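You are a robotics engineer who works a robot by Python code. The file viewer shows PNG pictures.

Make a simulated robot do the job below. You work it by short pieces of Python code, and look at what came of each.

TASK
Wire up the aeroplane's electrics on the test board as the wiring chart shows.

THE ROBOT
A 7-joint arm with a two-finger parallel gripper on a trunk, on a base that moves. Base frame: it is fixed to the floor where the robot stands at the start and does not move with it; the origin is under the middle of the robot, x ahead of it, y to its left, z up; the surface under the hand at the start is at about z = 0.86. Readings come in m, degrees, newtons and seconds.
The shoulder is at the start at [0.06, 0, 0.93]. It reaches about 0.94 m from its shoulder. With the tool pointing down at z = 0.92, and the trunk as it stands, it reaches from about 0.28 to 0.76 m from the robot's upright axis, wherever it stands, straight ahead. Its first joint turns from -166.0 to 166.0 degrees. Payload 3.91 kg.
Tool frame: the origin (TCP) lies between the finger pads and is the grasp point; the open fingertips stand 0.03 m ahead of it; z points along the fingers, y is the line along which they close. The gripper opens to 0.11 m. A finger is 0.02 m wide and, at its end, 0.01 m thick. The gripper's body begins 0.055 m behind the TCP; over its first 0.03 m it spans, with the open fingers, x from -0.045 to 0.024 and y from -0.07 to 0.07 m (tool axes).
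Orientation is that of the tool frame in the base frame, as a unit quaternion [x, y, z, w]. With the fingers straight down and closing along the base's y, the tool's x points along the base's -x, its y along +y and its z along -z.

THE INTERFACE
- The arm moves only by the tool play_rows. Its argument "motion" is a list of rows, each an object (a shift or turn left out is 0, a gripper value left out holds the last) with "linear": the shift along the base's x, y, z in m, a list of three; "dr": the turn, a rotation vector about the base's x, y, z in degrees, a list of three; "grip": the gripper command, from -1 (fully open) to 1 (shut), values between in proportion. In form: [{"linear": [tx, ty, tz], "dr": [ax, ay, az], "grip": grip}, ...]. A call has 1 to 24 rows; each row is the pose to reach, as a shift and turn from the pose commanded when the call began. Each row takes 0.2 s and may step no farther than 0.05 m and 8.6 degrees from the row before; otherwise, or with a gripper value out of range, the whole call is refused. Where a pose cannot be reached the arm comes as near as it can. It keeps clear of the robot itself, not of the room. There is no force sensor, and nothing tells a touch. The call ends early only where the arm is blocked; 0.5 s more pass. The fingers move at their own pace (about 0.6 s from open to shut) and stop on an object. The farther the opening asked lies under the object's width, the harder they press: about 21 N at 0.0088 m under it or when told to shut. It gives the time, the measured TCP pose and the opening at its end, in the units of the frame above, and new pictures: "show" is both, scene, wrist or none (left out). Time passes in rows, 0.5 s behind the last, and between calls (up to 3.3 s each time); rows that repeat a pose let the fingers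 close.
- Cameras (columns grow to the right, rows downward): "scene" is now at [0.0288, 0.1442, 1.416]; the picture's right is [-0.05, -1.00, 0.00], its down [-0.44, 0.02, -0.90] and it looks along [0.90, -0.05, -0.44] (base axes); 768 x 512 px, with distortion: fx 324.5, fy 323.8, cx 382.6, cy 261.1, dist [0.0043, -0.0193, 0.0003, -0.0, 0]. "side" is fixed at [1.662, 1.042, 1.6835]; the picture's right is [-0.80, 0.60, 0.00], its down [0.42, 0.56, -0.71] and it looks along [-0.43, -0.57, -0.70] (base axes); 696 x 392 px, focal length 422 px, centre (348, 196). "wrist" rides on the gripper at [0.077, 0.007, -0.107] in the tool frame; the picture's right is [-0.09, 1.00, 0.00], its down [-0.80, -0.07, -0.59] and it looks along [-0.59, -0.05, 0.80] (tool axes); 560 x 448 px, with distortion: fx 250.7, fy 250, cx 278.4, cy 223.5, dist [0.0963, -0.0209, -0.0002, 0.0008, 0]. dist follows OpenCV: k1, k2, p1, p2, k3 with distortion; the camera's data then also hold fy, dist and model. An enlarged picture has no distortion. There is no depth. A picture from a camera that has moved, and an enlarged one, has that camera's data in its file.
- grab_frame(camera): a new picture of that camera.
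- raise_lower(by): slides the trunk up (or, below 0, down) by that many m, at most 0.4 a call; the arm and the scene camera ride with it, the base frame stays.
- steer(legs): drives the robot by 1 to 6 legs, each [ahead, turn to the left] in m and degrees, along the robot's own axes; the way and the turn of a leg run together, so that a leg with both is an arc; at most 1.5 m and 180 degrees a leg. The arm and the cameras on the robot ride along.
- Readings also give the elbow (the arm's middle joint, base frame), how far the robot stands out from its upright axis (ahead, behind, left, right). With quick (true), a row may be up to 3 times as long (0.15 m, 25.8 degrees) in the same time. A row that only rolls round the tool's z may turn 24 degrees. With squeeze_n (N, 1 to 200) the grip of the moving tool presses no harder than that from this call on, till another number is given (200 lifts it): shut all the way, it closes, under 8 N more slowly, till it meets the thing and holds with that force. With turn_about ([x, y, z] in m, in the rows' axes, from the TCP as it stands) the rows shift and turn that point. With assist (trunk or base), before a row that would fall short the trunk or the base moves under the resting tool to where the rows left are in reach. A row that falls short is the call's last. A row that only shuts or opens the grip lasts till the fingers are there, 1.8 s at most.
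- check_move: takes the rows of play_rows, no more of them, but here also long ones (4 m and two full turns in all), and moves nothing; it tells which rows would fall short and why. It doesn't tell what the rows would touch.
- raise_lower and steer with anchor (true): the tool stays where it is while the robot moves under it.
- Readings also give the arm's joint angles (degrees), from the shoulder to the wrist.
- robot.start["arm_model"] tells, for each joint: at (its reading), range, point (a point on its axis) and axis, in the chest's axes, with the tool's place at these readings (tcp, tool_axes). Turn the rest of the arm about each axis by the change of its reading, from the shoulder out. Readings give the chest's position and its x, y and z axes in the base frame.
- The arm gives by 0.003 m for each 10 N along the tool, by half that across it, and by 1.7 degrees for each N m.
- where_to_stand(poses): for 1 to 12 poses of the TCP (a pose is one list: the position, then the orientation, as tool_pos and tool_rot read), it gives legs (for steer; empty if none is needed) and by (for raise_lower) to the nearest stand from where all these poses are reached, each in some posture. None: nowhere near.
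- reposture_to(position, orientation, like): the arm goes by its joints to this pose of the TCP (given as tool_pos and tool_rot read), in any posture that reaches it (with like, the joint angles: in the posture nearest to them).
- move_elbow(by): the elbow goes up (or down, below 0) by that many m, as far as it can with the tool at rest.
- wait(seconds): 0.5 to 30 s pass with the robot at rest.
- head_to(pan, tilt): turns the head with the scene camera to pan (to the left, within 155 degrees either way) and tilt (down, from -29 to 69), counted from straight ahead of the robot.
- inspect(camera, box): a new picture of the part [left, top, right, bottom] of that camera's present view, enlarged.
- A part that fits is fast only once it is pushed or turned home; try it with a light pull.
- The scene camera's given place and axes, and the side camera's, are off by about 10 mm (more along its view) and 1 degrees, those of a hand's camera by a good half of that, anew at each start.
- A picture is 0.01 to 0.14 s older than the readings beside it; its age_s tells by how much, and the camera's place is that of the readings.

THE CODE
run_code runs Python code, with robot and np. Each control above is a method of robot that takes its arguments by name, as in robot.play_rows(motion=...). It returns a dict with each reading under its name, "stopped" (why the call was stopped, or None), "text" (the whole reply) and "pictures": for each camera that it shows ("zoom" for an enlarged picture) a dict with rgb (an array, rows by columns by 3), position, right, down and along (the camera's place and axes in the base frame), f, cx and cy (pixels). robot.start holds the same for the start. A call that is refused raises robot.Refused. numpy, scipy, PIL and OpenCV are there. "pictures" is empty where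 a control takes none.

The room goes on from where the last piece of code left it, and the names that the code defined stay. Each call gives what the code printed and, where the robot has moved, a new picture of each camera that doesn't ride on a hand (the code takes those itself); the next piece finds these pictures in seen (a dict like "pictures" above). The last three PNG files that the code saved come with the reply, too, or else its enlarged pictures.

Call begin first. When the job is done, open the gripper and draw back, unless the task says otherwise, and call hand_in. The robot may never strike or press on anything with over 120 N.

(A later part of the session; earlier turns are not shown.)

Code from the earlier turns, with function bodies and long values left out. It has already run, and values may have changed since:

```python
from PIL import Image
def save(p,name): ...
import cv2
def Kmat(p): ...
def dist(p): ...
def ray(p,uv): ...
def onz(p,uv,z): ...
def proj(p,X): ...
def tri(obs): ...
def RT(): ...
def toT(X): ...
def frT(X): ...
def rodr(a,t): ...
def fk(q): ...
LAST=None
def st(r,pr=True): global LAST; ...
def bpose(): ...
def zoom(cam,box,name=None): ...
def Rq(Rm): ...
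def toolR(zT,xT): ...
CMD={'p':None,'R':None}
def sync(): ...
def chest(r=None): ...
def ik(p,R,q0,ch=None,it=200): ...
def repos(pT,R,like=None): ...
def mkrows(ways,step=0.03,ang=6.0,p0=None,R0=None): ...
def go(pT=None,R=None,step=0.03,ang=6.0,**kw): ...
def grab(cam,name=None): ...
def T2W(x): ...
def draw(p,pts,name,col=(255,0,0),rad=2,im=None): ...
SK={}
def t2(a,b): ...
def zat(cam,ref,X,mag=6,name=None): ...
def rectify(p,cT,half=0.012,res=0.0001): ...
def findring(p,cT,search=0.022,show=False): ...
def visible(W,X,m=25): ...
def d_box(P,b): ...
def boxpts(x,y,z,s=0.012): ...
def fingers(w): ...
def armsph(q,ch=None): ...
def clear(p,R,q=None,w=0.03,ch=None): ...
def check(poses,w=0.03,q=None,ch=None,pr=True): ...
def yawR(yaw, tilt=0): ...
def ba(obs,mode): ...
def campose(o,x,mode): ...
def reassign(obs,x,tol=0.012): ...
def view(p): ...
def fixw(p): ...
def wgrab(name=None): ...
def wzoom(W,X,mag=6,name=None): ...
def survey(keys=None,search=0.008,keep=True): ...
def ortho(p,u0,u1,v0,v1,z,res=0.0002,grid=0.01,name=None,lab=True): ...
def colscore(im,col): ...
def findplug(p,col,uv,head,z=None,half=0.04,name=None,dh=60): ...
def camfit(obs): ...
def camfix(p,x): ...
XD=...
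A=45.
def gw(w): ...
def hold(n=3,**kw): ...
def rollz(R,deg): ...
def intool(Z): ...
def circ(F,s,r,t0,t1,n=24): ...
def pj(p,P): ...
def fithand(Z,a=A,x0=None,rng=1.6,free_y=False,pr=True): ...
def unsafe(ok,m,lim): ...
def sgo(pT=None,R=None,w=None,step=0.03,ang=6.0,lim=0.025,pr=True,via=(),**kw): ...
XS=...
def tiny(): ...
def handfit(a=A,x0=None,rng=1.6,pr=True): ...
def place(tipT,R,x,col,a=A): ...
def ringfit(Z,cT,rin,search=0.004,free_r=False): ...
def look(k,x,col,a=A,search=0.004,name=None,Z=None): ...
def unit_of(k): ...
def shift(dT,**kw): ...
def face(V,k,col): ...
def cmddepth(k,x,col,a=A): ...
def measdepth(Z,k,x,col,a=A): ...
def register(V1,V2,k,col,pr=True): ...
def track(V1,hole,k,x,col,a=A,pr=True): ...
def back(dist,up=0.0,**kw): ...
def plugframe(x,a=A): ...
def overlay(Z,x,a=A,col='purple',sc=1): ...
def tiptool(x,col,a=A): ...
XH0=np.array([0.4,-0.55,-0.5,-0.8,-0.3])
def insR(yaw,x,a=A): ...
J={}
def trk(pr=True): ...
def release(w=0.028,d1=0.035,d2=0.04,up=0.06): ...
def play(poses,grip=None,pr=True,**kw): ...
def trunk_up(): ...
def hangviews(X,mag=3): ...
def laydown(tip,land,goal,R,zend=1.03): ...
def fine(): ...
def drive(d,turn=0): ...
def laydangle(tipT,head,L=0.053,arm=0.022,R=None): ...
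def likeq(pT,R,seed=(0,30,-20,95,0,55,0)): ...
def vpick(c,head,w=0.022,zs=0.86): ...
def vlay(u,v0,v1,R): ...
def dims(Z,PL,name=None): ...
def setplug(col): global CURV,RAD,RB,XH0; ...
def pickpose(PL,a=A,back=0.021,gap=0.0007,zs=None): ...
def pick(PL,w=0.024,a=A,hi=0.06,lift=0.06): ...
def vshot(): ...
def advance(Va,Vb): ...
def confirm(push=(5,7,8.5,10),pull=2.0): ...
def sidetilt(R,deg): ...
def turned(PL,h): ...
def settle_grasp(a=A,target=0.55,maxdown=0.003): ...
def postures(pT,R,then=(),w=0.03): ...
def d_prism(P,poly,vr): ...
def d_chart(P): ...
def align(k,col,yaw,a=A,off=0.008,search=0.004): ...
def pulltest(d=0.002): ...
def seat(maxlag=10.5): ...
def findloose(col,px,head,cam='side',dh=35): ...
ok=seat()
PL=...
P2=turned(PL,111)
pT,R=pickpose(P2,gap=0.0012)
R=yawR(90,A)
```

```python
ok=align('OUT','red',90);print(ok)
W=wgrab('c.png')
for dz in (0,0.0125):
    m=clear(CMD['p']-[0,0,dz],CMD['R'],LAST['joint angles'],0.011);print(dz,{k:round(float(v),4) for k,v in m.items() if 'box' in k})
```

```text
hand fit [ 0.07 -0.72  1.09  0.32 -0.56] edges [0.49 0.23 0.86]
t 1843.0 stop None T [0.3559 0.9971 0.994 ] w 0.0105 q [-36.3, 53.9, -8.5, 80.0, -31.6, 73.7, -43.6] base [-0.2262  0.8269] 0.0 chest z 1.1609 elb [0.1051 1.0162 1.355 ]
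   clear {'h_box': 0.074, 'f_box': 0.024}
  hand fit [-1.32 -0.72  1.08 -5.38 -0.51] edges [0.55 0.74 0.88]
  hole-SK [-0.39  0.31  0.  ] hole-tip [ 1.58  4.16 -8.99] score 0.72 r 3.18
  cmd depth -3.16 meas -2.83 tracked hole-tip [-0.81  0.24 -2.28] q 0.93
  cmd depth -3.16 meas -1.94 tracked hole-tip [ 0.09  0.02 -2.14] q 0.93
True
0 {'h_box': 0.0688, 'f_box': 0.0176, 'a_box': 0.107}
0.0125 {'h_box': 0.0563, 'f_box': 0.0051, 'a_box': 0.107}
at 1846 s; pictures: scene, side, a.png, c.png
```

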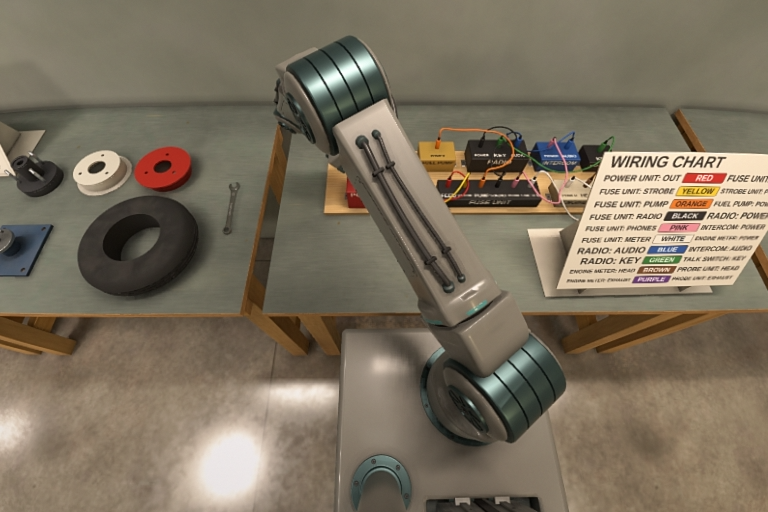

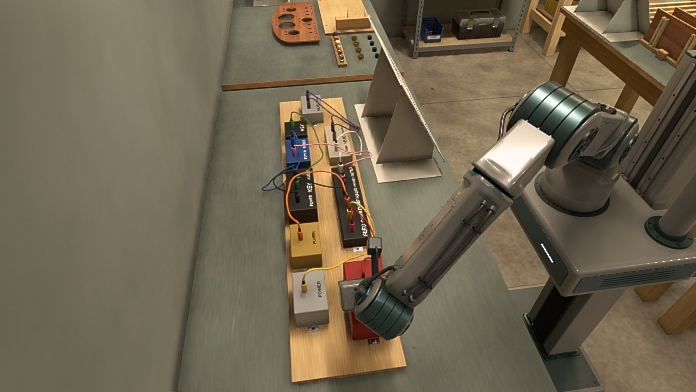

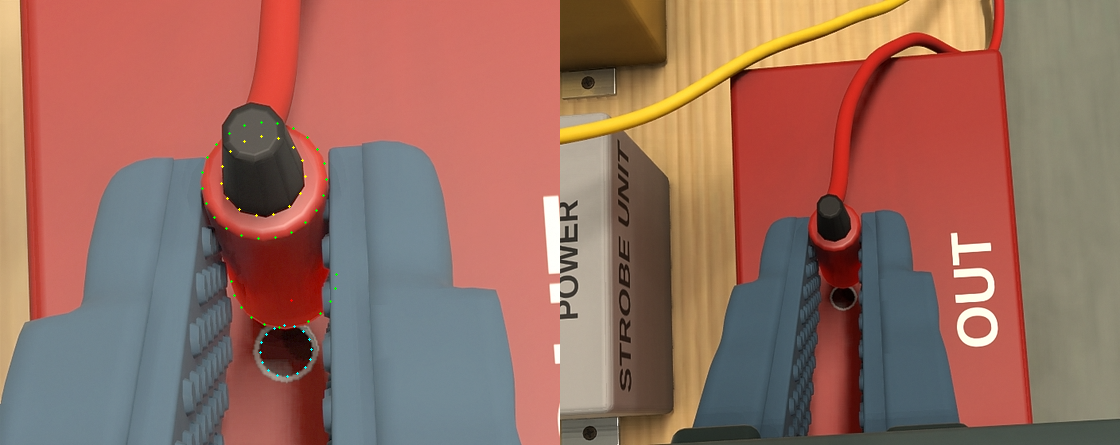

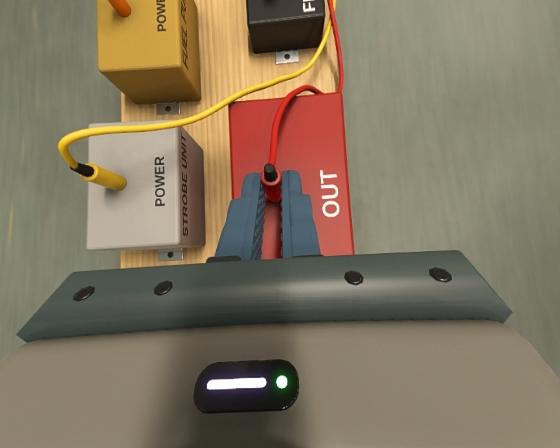

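```python
xk=J['x'].copy();shift([0,0,0.015],step=0.005)
XH0_save=XH0.copy();XH0=xk.copy()
try: ok=align('OUT','red',90)
finally: XH0=XH0_save
print(ok,J['x'])
print(np.round(CMD['R'],3));print(np.round(insR(90,J['x']),3))
for dz in (0,0.0125):
    m=clear(CMD['p']-[0,0,dz],CMD['R'],LAST['joint angles'],0.011);print(dz,{k:round(float(v),4) for k,v in m.items() if 'box' in k})
```

```text
hand fit [-1.29 -0.71  1.06 -5.21 -0.5 ] edges [0.52 0.77 0.88]
t 1848.2 stop None T [0.3571 0.9966 0.992 ] w 0.0105 q [-38.1, 56.7, -9.9, 77.6, -33.7, 77.8, -42.6] base [-0.2262  0.8269] 0.0 chest z 1.1595 elb [0.1092 1.0284 1.3414]
   clear {'h_box': 0.066, 'f_box': 0.023}
  hand fit [-1.21 -0.76  1.33 -5.03 -0.75] edges [0.5  0.74 0.88]
  hole-SK [-0.22 -0.26  0.  ] hole-tip [ 0.91  7.76 -8.85] score 0.81 r 3.22
  cmd depth -2.89 meas -1.88 tracked hole-tip [-0.07  0.31 -2.46] q 0.93
True [-1.2138 -0.7634  1.3315 -5.0326 -0.7502]
[[-0.312 -0.876 -0.367]
 [-0.567  0.482 -0.668]
 [ 0.763  0.    -0.647]]
[[-0.313 -0.876 -0.367]
 [-0.569  0.482 -0.667]
 [ 0.761  0.    -0.649]]
0 {'h_box': 0.0618, 'f_box': 0.017, 'a_box': 0.0995}
0.0125 {'h_box': 0.0495, 'f_box': 0.0045, 'a_box': 0.0995}
at 1850 s; pictures: scene, side, a.png
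```

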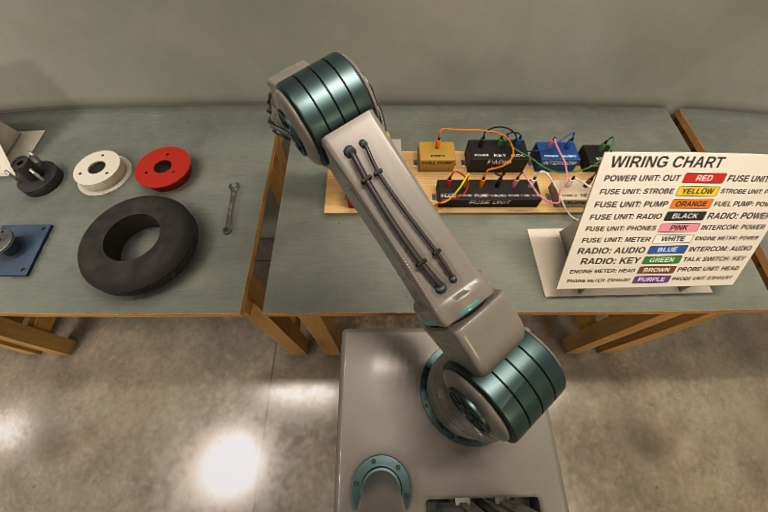

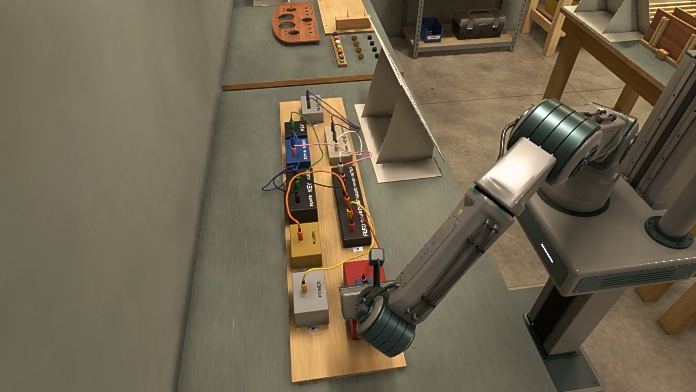

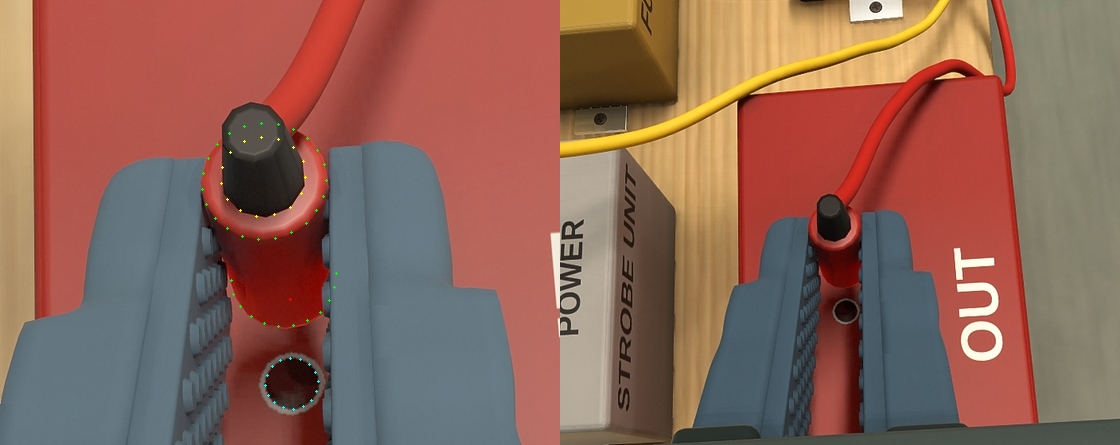

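```python
ok=seat();print(ok)
```

```text
cmd/depth(advance): -0.9/-1.0(+1.3) 1.1/0.9(+1.9) 3.1/2.2(+1.1) 5.1/3.6(+1.6) 7.1/4.0(+0.4) 9.1/4.9(+0.7) 11.1/8.2(+3.1) 13.1/9.5(+1.6) 15.1/9.3(-0.0) 16.4/9.2(+0.0)
  end: depth 9.2 of 9.0 q 0.94 hand change [0.16 0.11 0.01 0.78 0.4 ] still 2
  light pull: plug moved -0.05 mm q 0.95
  seated
True
at 1859 s; pictures: scene, side, b.png
```

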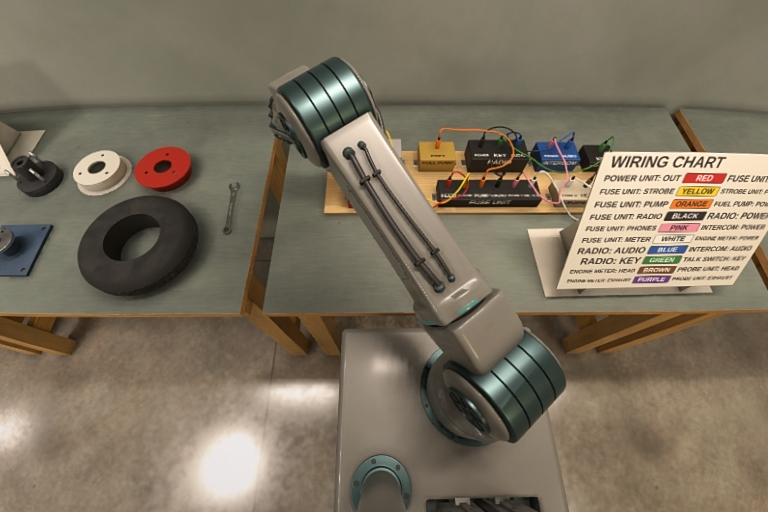

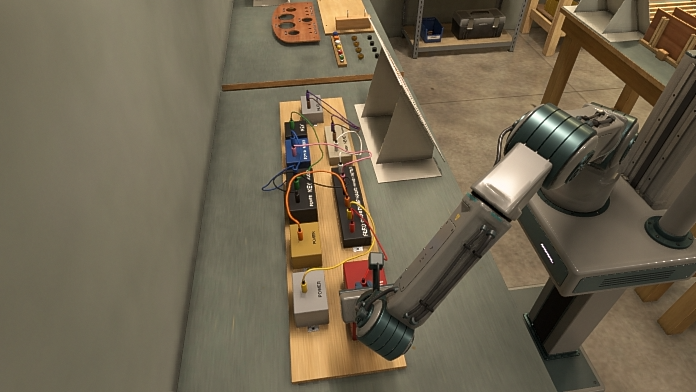

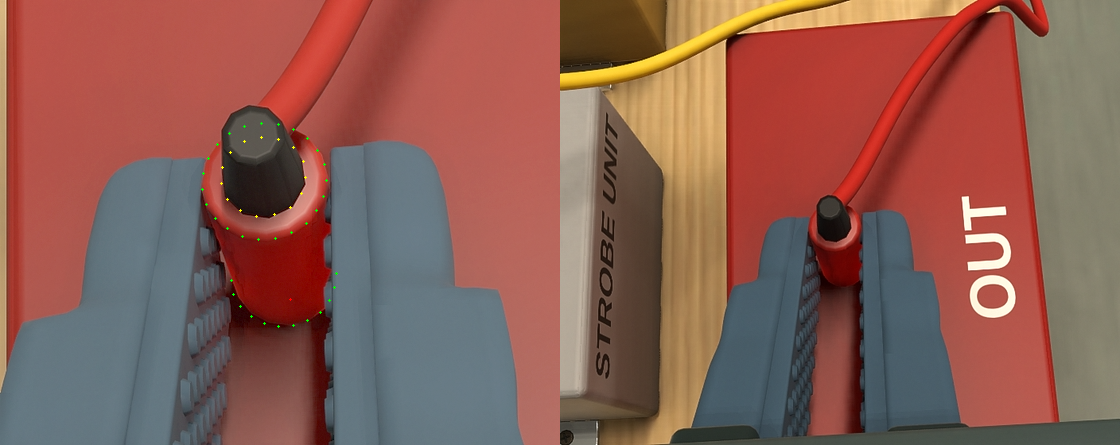

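```python
release(w=0.024,d1=0.045,d2=0.04,up=0.05)
def tiles(W,keys,mag=6,sz=(186,220)):
    out=[]
    for k in keys:
        Zk=wzoom(W,frT(SK[k]+[0,0,0.012]),mag);im=Zk['rgb'];h,w=im.shape[:2]
        t=np.ascontiguousarray(im[h//2-sz[1]//2:h//2+sz[1]//2,w//2-sz[0]//2:w//2+sz[0]//2])
        t=cv2.resize(t,None,fx=1.5,fy=1.5,interpolation=cv2.INTER_CUBIC)
        cv2.putText(t,k,(4,18),cv2.FONT_HERSHEY_SIMPLEX,0.6,(0,255,255),2);out.append(t)
    return out
def sheet(ts,name,n=5):
    while len(ts)%n: ts=ts+[np.zeros_like(ts[0])]
    Image.fromarray(np.vstack([np.hstack(ts[i:i+n]) for i in range(0,len(ts),n)])).save(name)
import cv2
print(list(SK.keys()))
sgo([0.30,0.98,1.14],yawR(45,10),pr=False)
sgo([0.26,0.90,1.08],yawR(0,-15),grip=gw(0.10))
W=wgrab('c.png')
```

```text
t 1862.5 stop None T [0.3586 1.0696 1.0798] w 0.024 q [-41.7, 55.1, -8.3, 64.0, -32.0, 93.1, -47.3] base [-0.2262  0.8269] 0.0 chest z 1.1613 elb [0.0888 1.0446 1.3486]
   clear {}
['OUT', 'strobe', 'pump', 'fFEED', 'fSTROBE', 'fPUMP', 'fRADIO', 'fPHONES', 'fMETER', 'rPOWER', 'rKEY', 'rAUDIO', 'iPOWER', 'iAUDIO', 'ePOWER', 'eHEAD', 'eEXH', 'tKEY', 'pHEAD', 'pEXH']
t 1867.2 stop None T [0.2613 0.9011 1.0786] w 0.0997 q [-29.0, 14.0, -19.7, 126.9, 5.1, 24.8, 6.0] base [-0.2262  0.8269] 0.0 chest z 1.1605 elb [-0.0461  0.8755  1.5226]
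   clear {}
at 1867 s; pictures: scene, side, c.png
```

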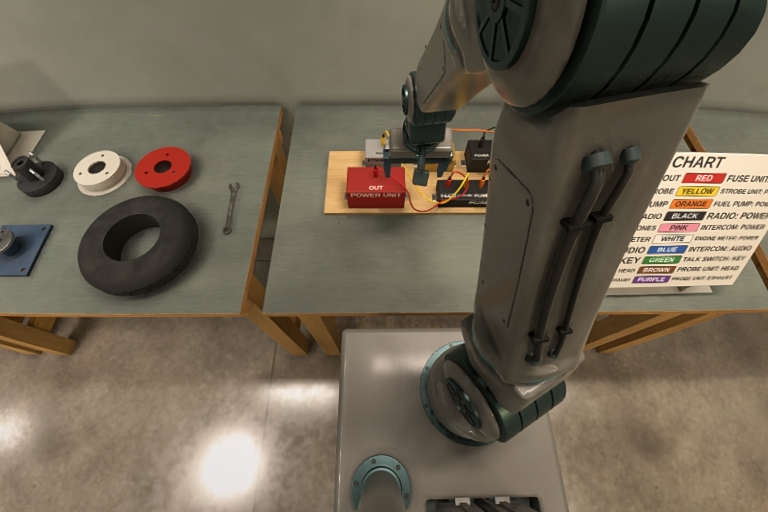

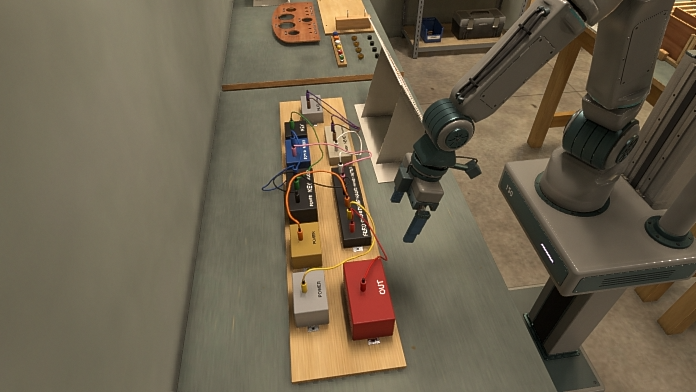

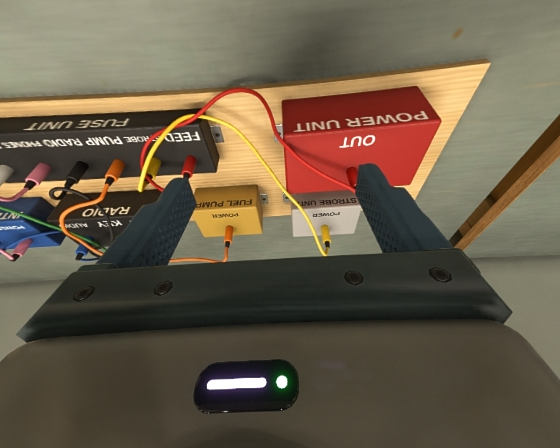

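```python
drive(-0.07)
sgo([0.25,0.95,1.07],yawR(0,-35),pr=False)
W=wgrab();ts=[cv2.rotate(t,cv2.ROTATE_180) for t in tiles(W,['OUT','strobe','pump'])]
sgo([0.25,0.75,1.08],yawR(-10,-35))
W=wgrab('c.png');ts+=[cv2.rotate(t,cv2.ROTATE_180) for t in tiles(W,['fFEED','fSTROBE','fPUMP','fRADIO','fPHONES','fMETER','rPOWER','rKEY','rAUDIO'])]
sheet(ts,'a.png',4)
```

```text
t 1869.2 stop None T [0.2617 0.8994 1.0797] w 0.0997 q [-23.6, 22.4, -17.0, 114.0, 8.8, 29.7, 1.4] base [-0.2928  0.8265] 0.0 chest z 1.1615 elb [-0.0653  0.8866  1.5007]
t 1872.3 stop None T [0.2495 0.7516 1.0789] w 0.0997 q [6.2, 16.3, -2.5, 129.4, -6.9, -0.6, 8.5] base [-0.2926  0.8264] 0.0 chest z 1.1615 elb [-0.0921  0.8085  1.515 ]
   clear {}
at 1872 s; pictures: scene, side, c.png, a.png
```

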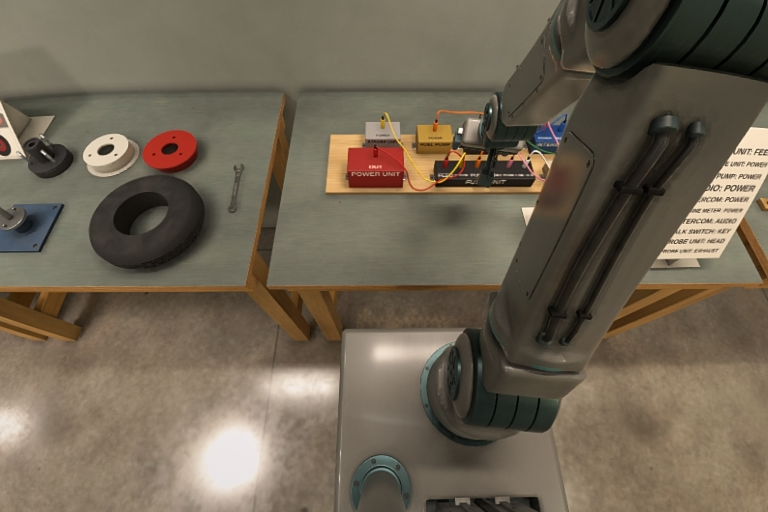

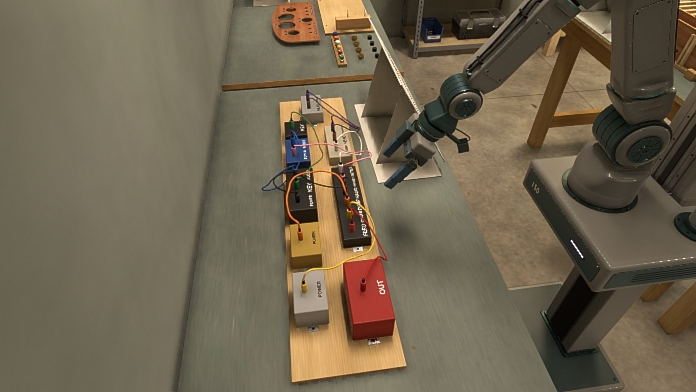

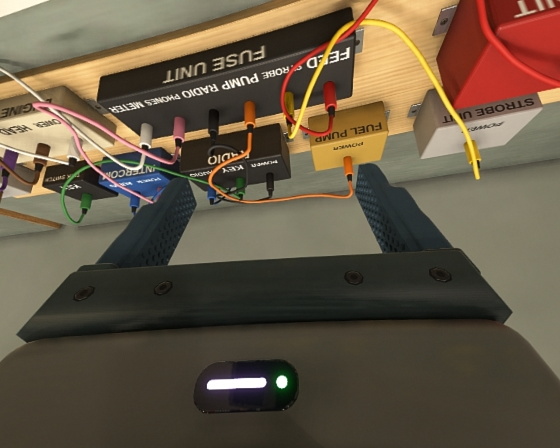

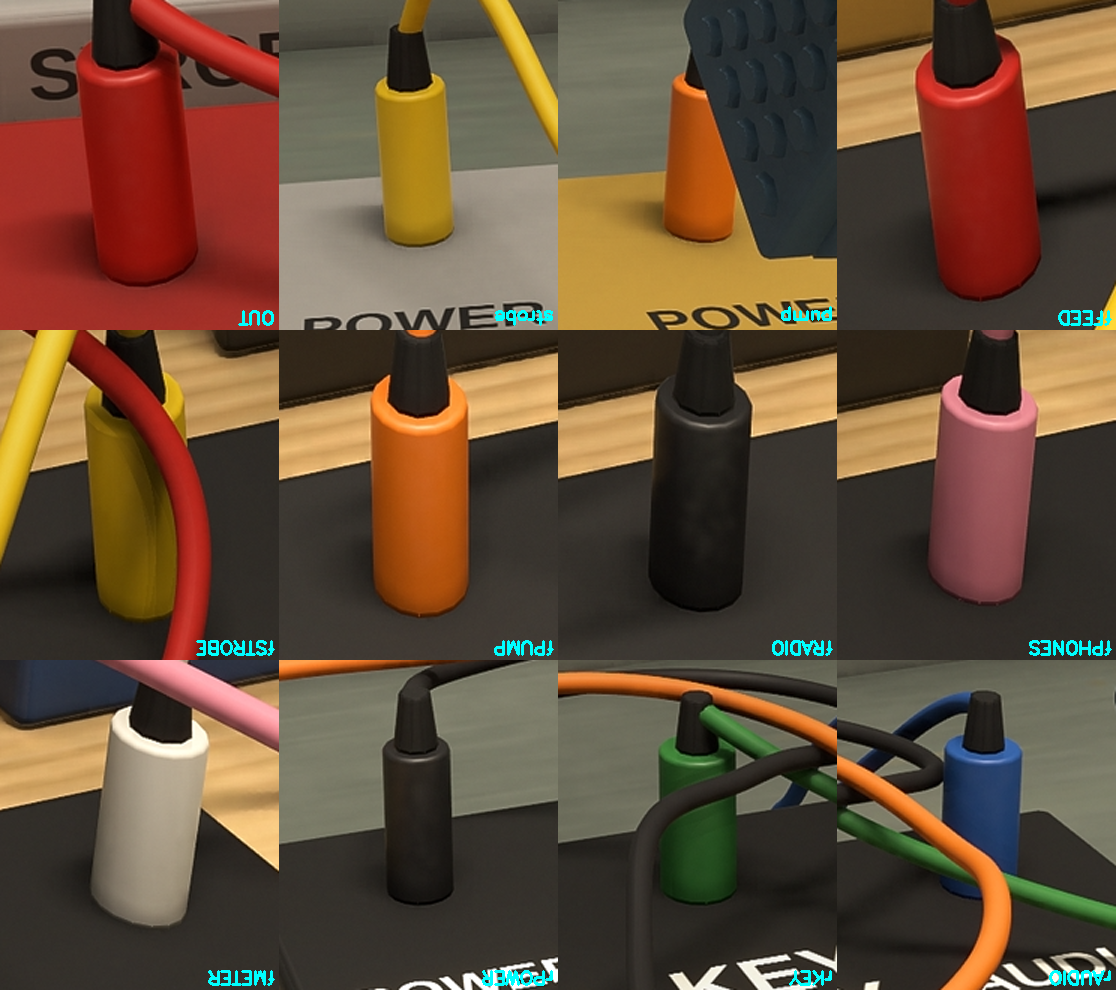

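```python
sgo([0.30,0.80,1.14],yawR(-45,-10),pr=False)
drive(0.14)
sgo([0.42,0.70,1.13],yawR(-90,-20),pr=False)
sgo([0.42,0.60,1.11],yawR(-90,-25))
W=wgrab('c.png');ts=[cv2.rotate(t,cv2.ROTATE_180) for t in tiles(W,['iPOWER','iAUDIO','ePOWER','eHEAD','eEXH','tKEY','pHEAD','pEXH'])]
sheet(ts,'a.png',4)
```

```text
t 1877.7 stop None T [0.298  0.8014 1.138 ] w 0.0997 q [-22.7, 6.0, -23.9, 124.2, -6.6, 43.2, 48.6] base [-0.1564  0.8243] 0.1 chest z 1.1614 elb [-0.0221  0.8379  1.5348]
t 1881.1 stop None T [0.4178 0.6003 1.1094] w 0.0997 q [-10.1, 35.1, -35.6, 94.9, -5.5, 47.1, 74.7] base [-0.1565  0.8244] 0.1 chest z 1.1614 elb [0.1504 0.8476 1.4545]
   clear {}
at 1881 s; pictures: scene, side, c.png, a.png
```

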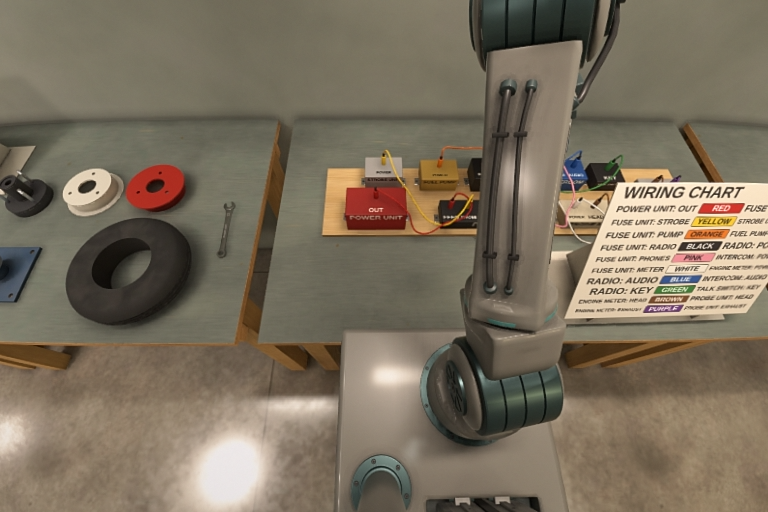

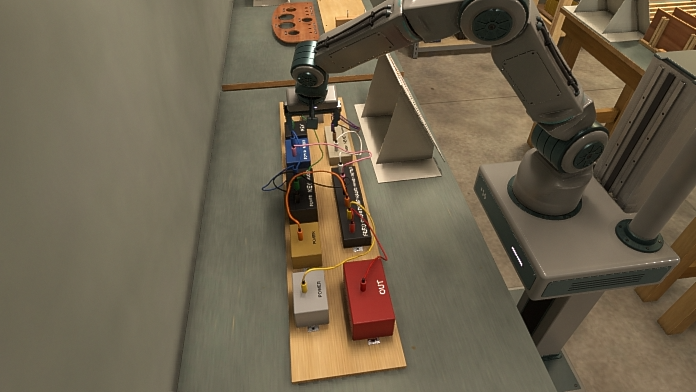

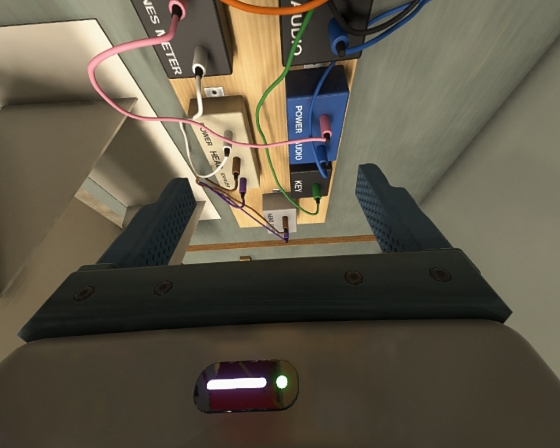

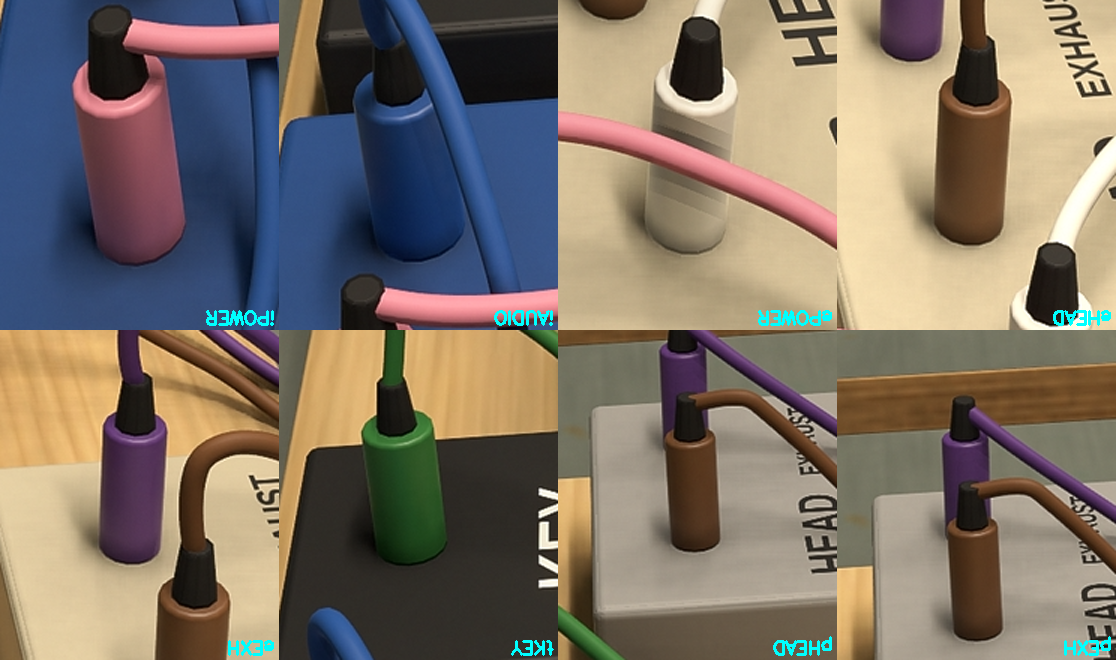

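```python
sgo([0.51,0.55,1.11],yawR(-100,-25))
W=wgrab();ts=[cv2.rotate(t,cv2.ROTATE_180) for t in tiles(W,['pEXH','pHEAD','iAUDIO','tKEY'])]
sheet(ts,'a.png',4)
sgo([0.42,0.75,1.20],yawR(-60,-10),pr=False)
sgo([0.28,1.02,1.22],yawR(20,0),grip=-1)
r=st(robot.steer(legs=[[-0.30,0]]));sync()
robot.wait(seconds=3)
r=robot.head_to(pan=-18,tilt=45)
S=grab('scene','b.png')
```

```text
t 1882.5 stop None T [0.5098 0.5502 1.1103] w 0.0997 q [0.4, 51.9, -33.6, 63.2, 1.3, 64.7, 78.1] base [-0.1565  0.8244] 0.1 chest z 1.1614 elb [0.2218 0.8005 1.3705]
   clear {}
t 1887.7 stop None T [0.2798 1.0188 1.2207] w 0.1096 q [-26.3, 7.4, 1.0, 106.4, 0.0, 66.1, 7.4] base [-0.1565  0.8244] 0.1 chest z 1.1614 elb [-0.0203  0.8653  1.5309]
   clear {}
t 1889.8 stop None T [-0.0167  1.0201  1.2186] w 0.1096 q [-26.4, 7.5, 1.0, 106.3, -0.1, 66.1, 7.4] base [-0.452   0.8224] 0.0 chest z 1.1606 elb [-0.3136  0.8642  1.5348]
at 1894 s; pictures: scene, side, a.png, b.png
```

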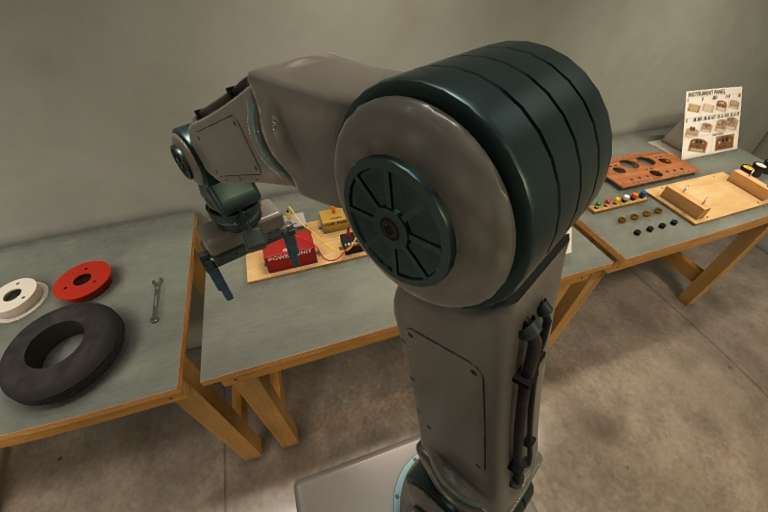

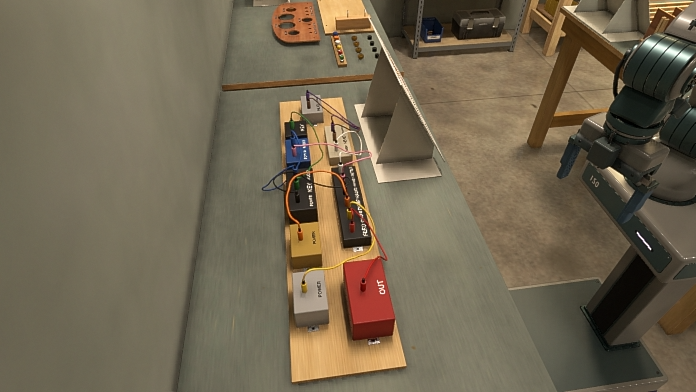

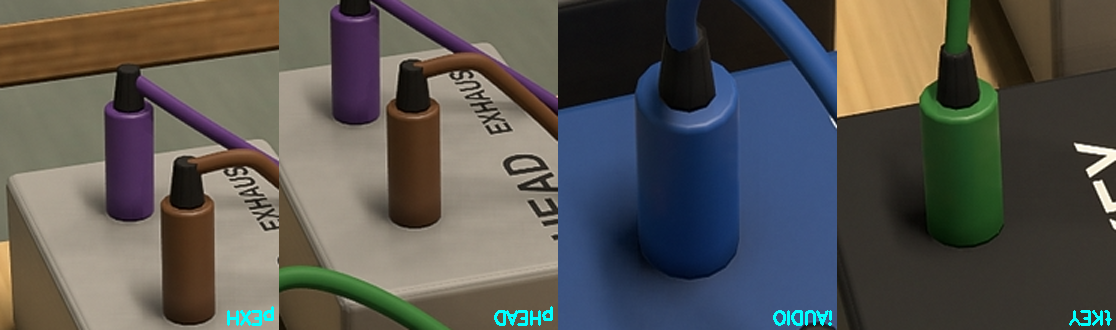

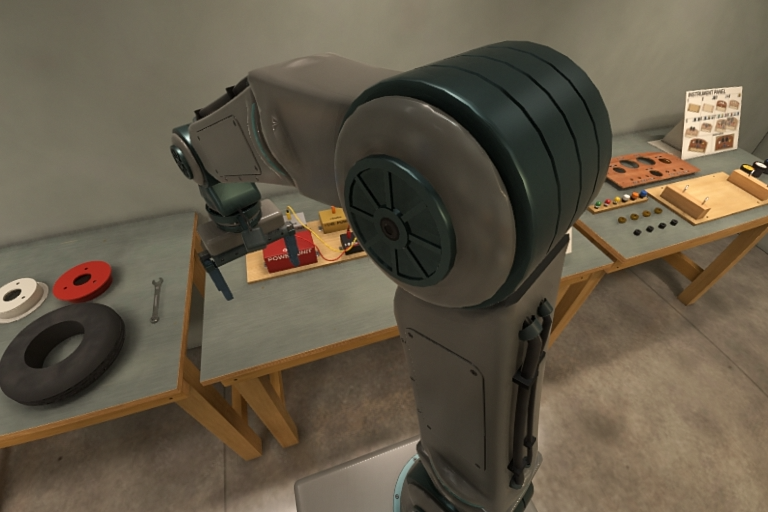

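```python
sgo([-0.10,1.30,1.10],yawR(45,0))
robot.wait(seconds=2)
S=camfix(grab('scene'),XS)
zat('scene',S,frT([0.12,0.37,1.02]),3.2,'a.png')
zat('scene',S,frT([0.42,0.78,0.92]),3.2,'b.png')
Z3=zat('side',camfix(grab('side'),XD),frT([0.41,0.60,0.92]),2.4,'c.png')
```

```text
t 1896.8 stop None T [-0.1027  1.2988  1.1018] w 0.1096 q [-49.3, 33.5, 13.1, 88.9, -8.5, 58.6, 19.4] base [-0.452   0.8225] 0.1 chest z 1.1607 elb [-0.2425  1.0138  1.457 ]
   clear {}
at 1899 s; pictures: scene, side, a.png, b.png, c.png
```

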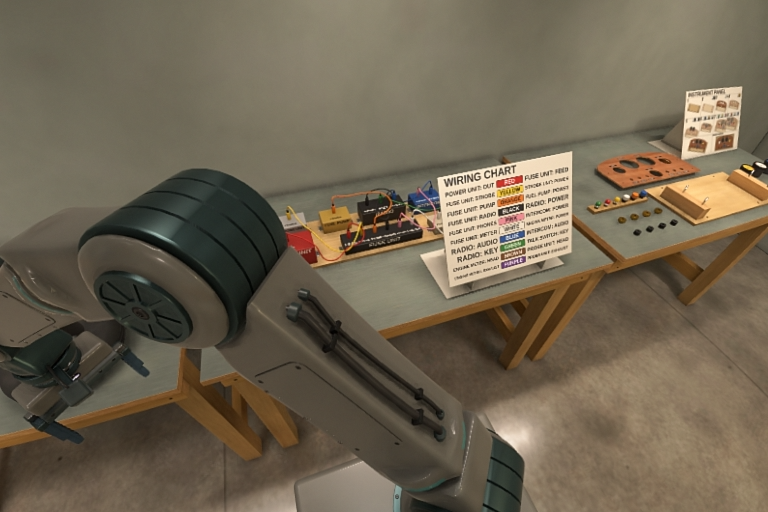

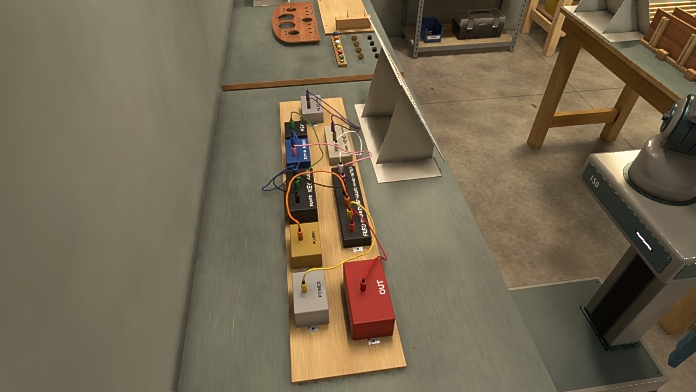

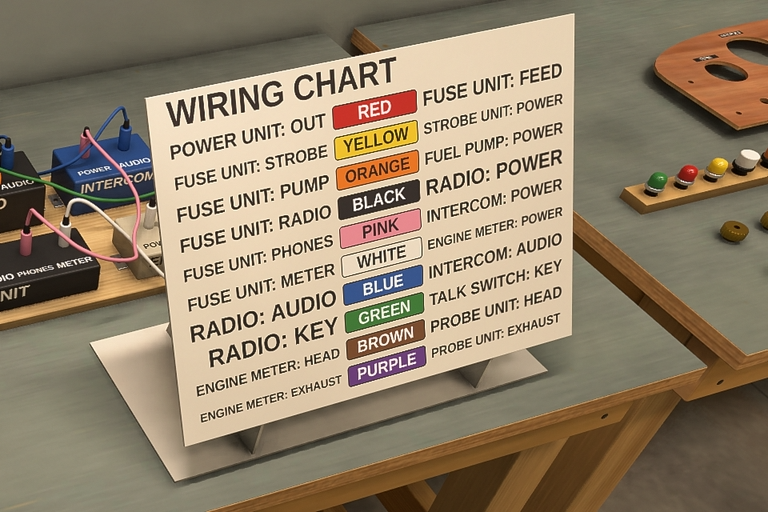

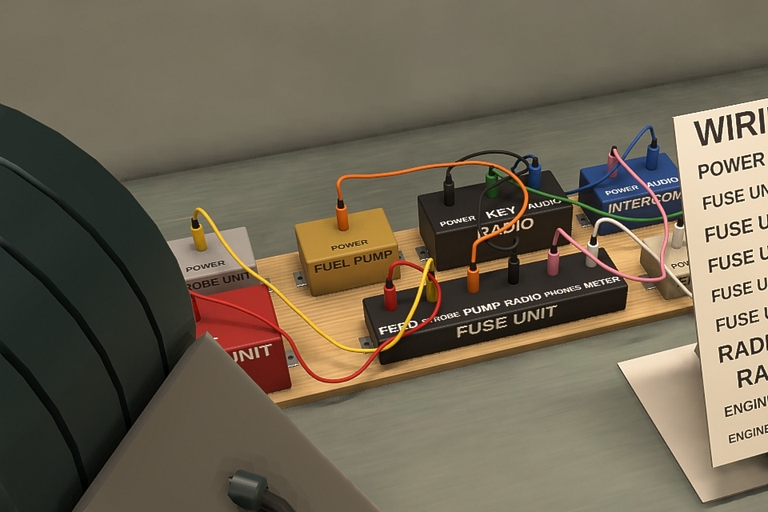

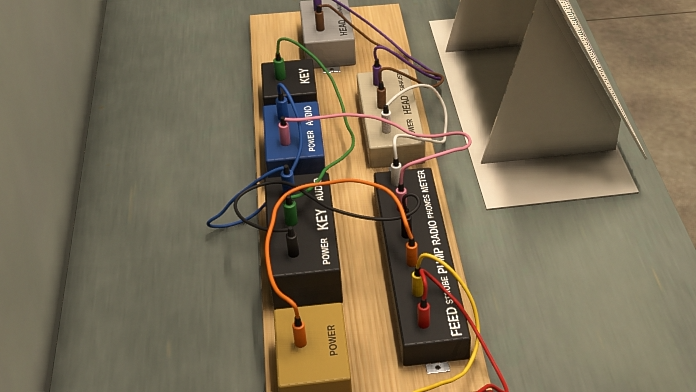

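Request:
hand_in()

```text
Handed in.
```

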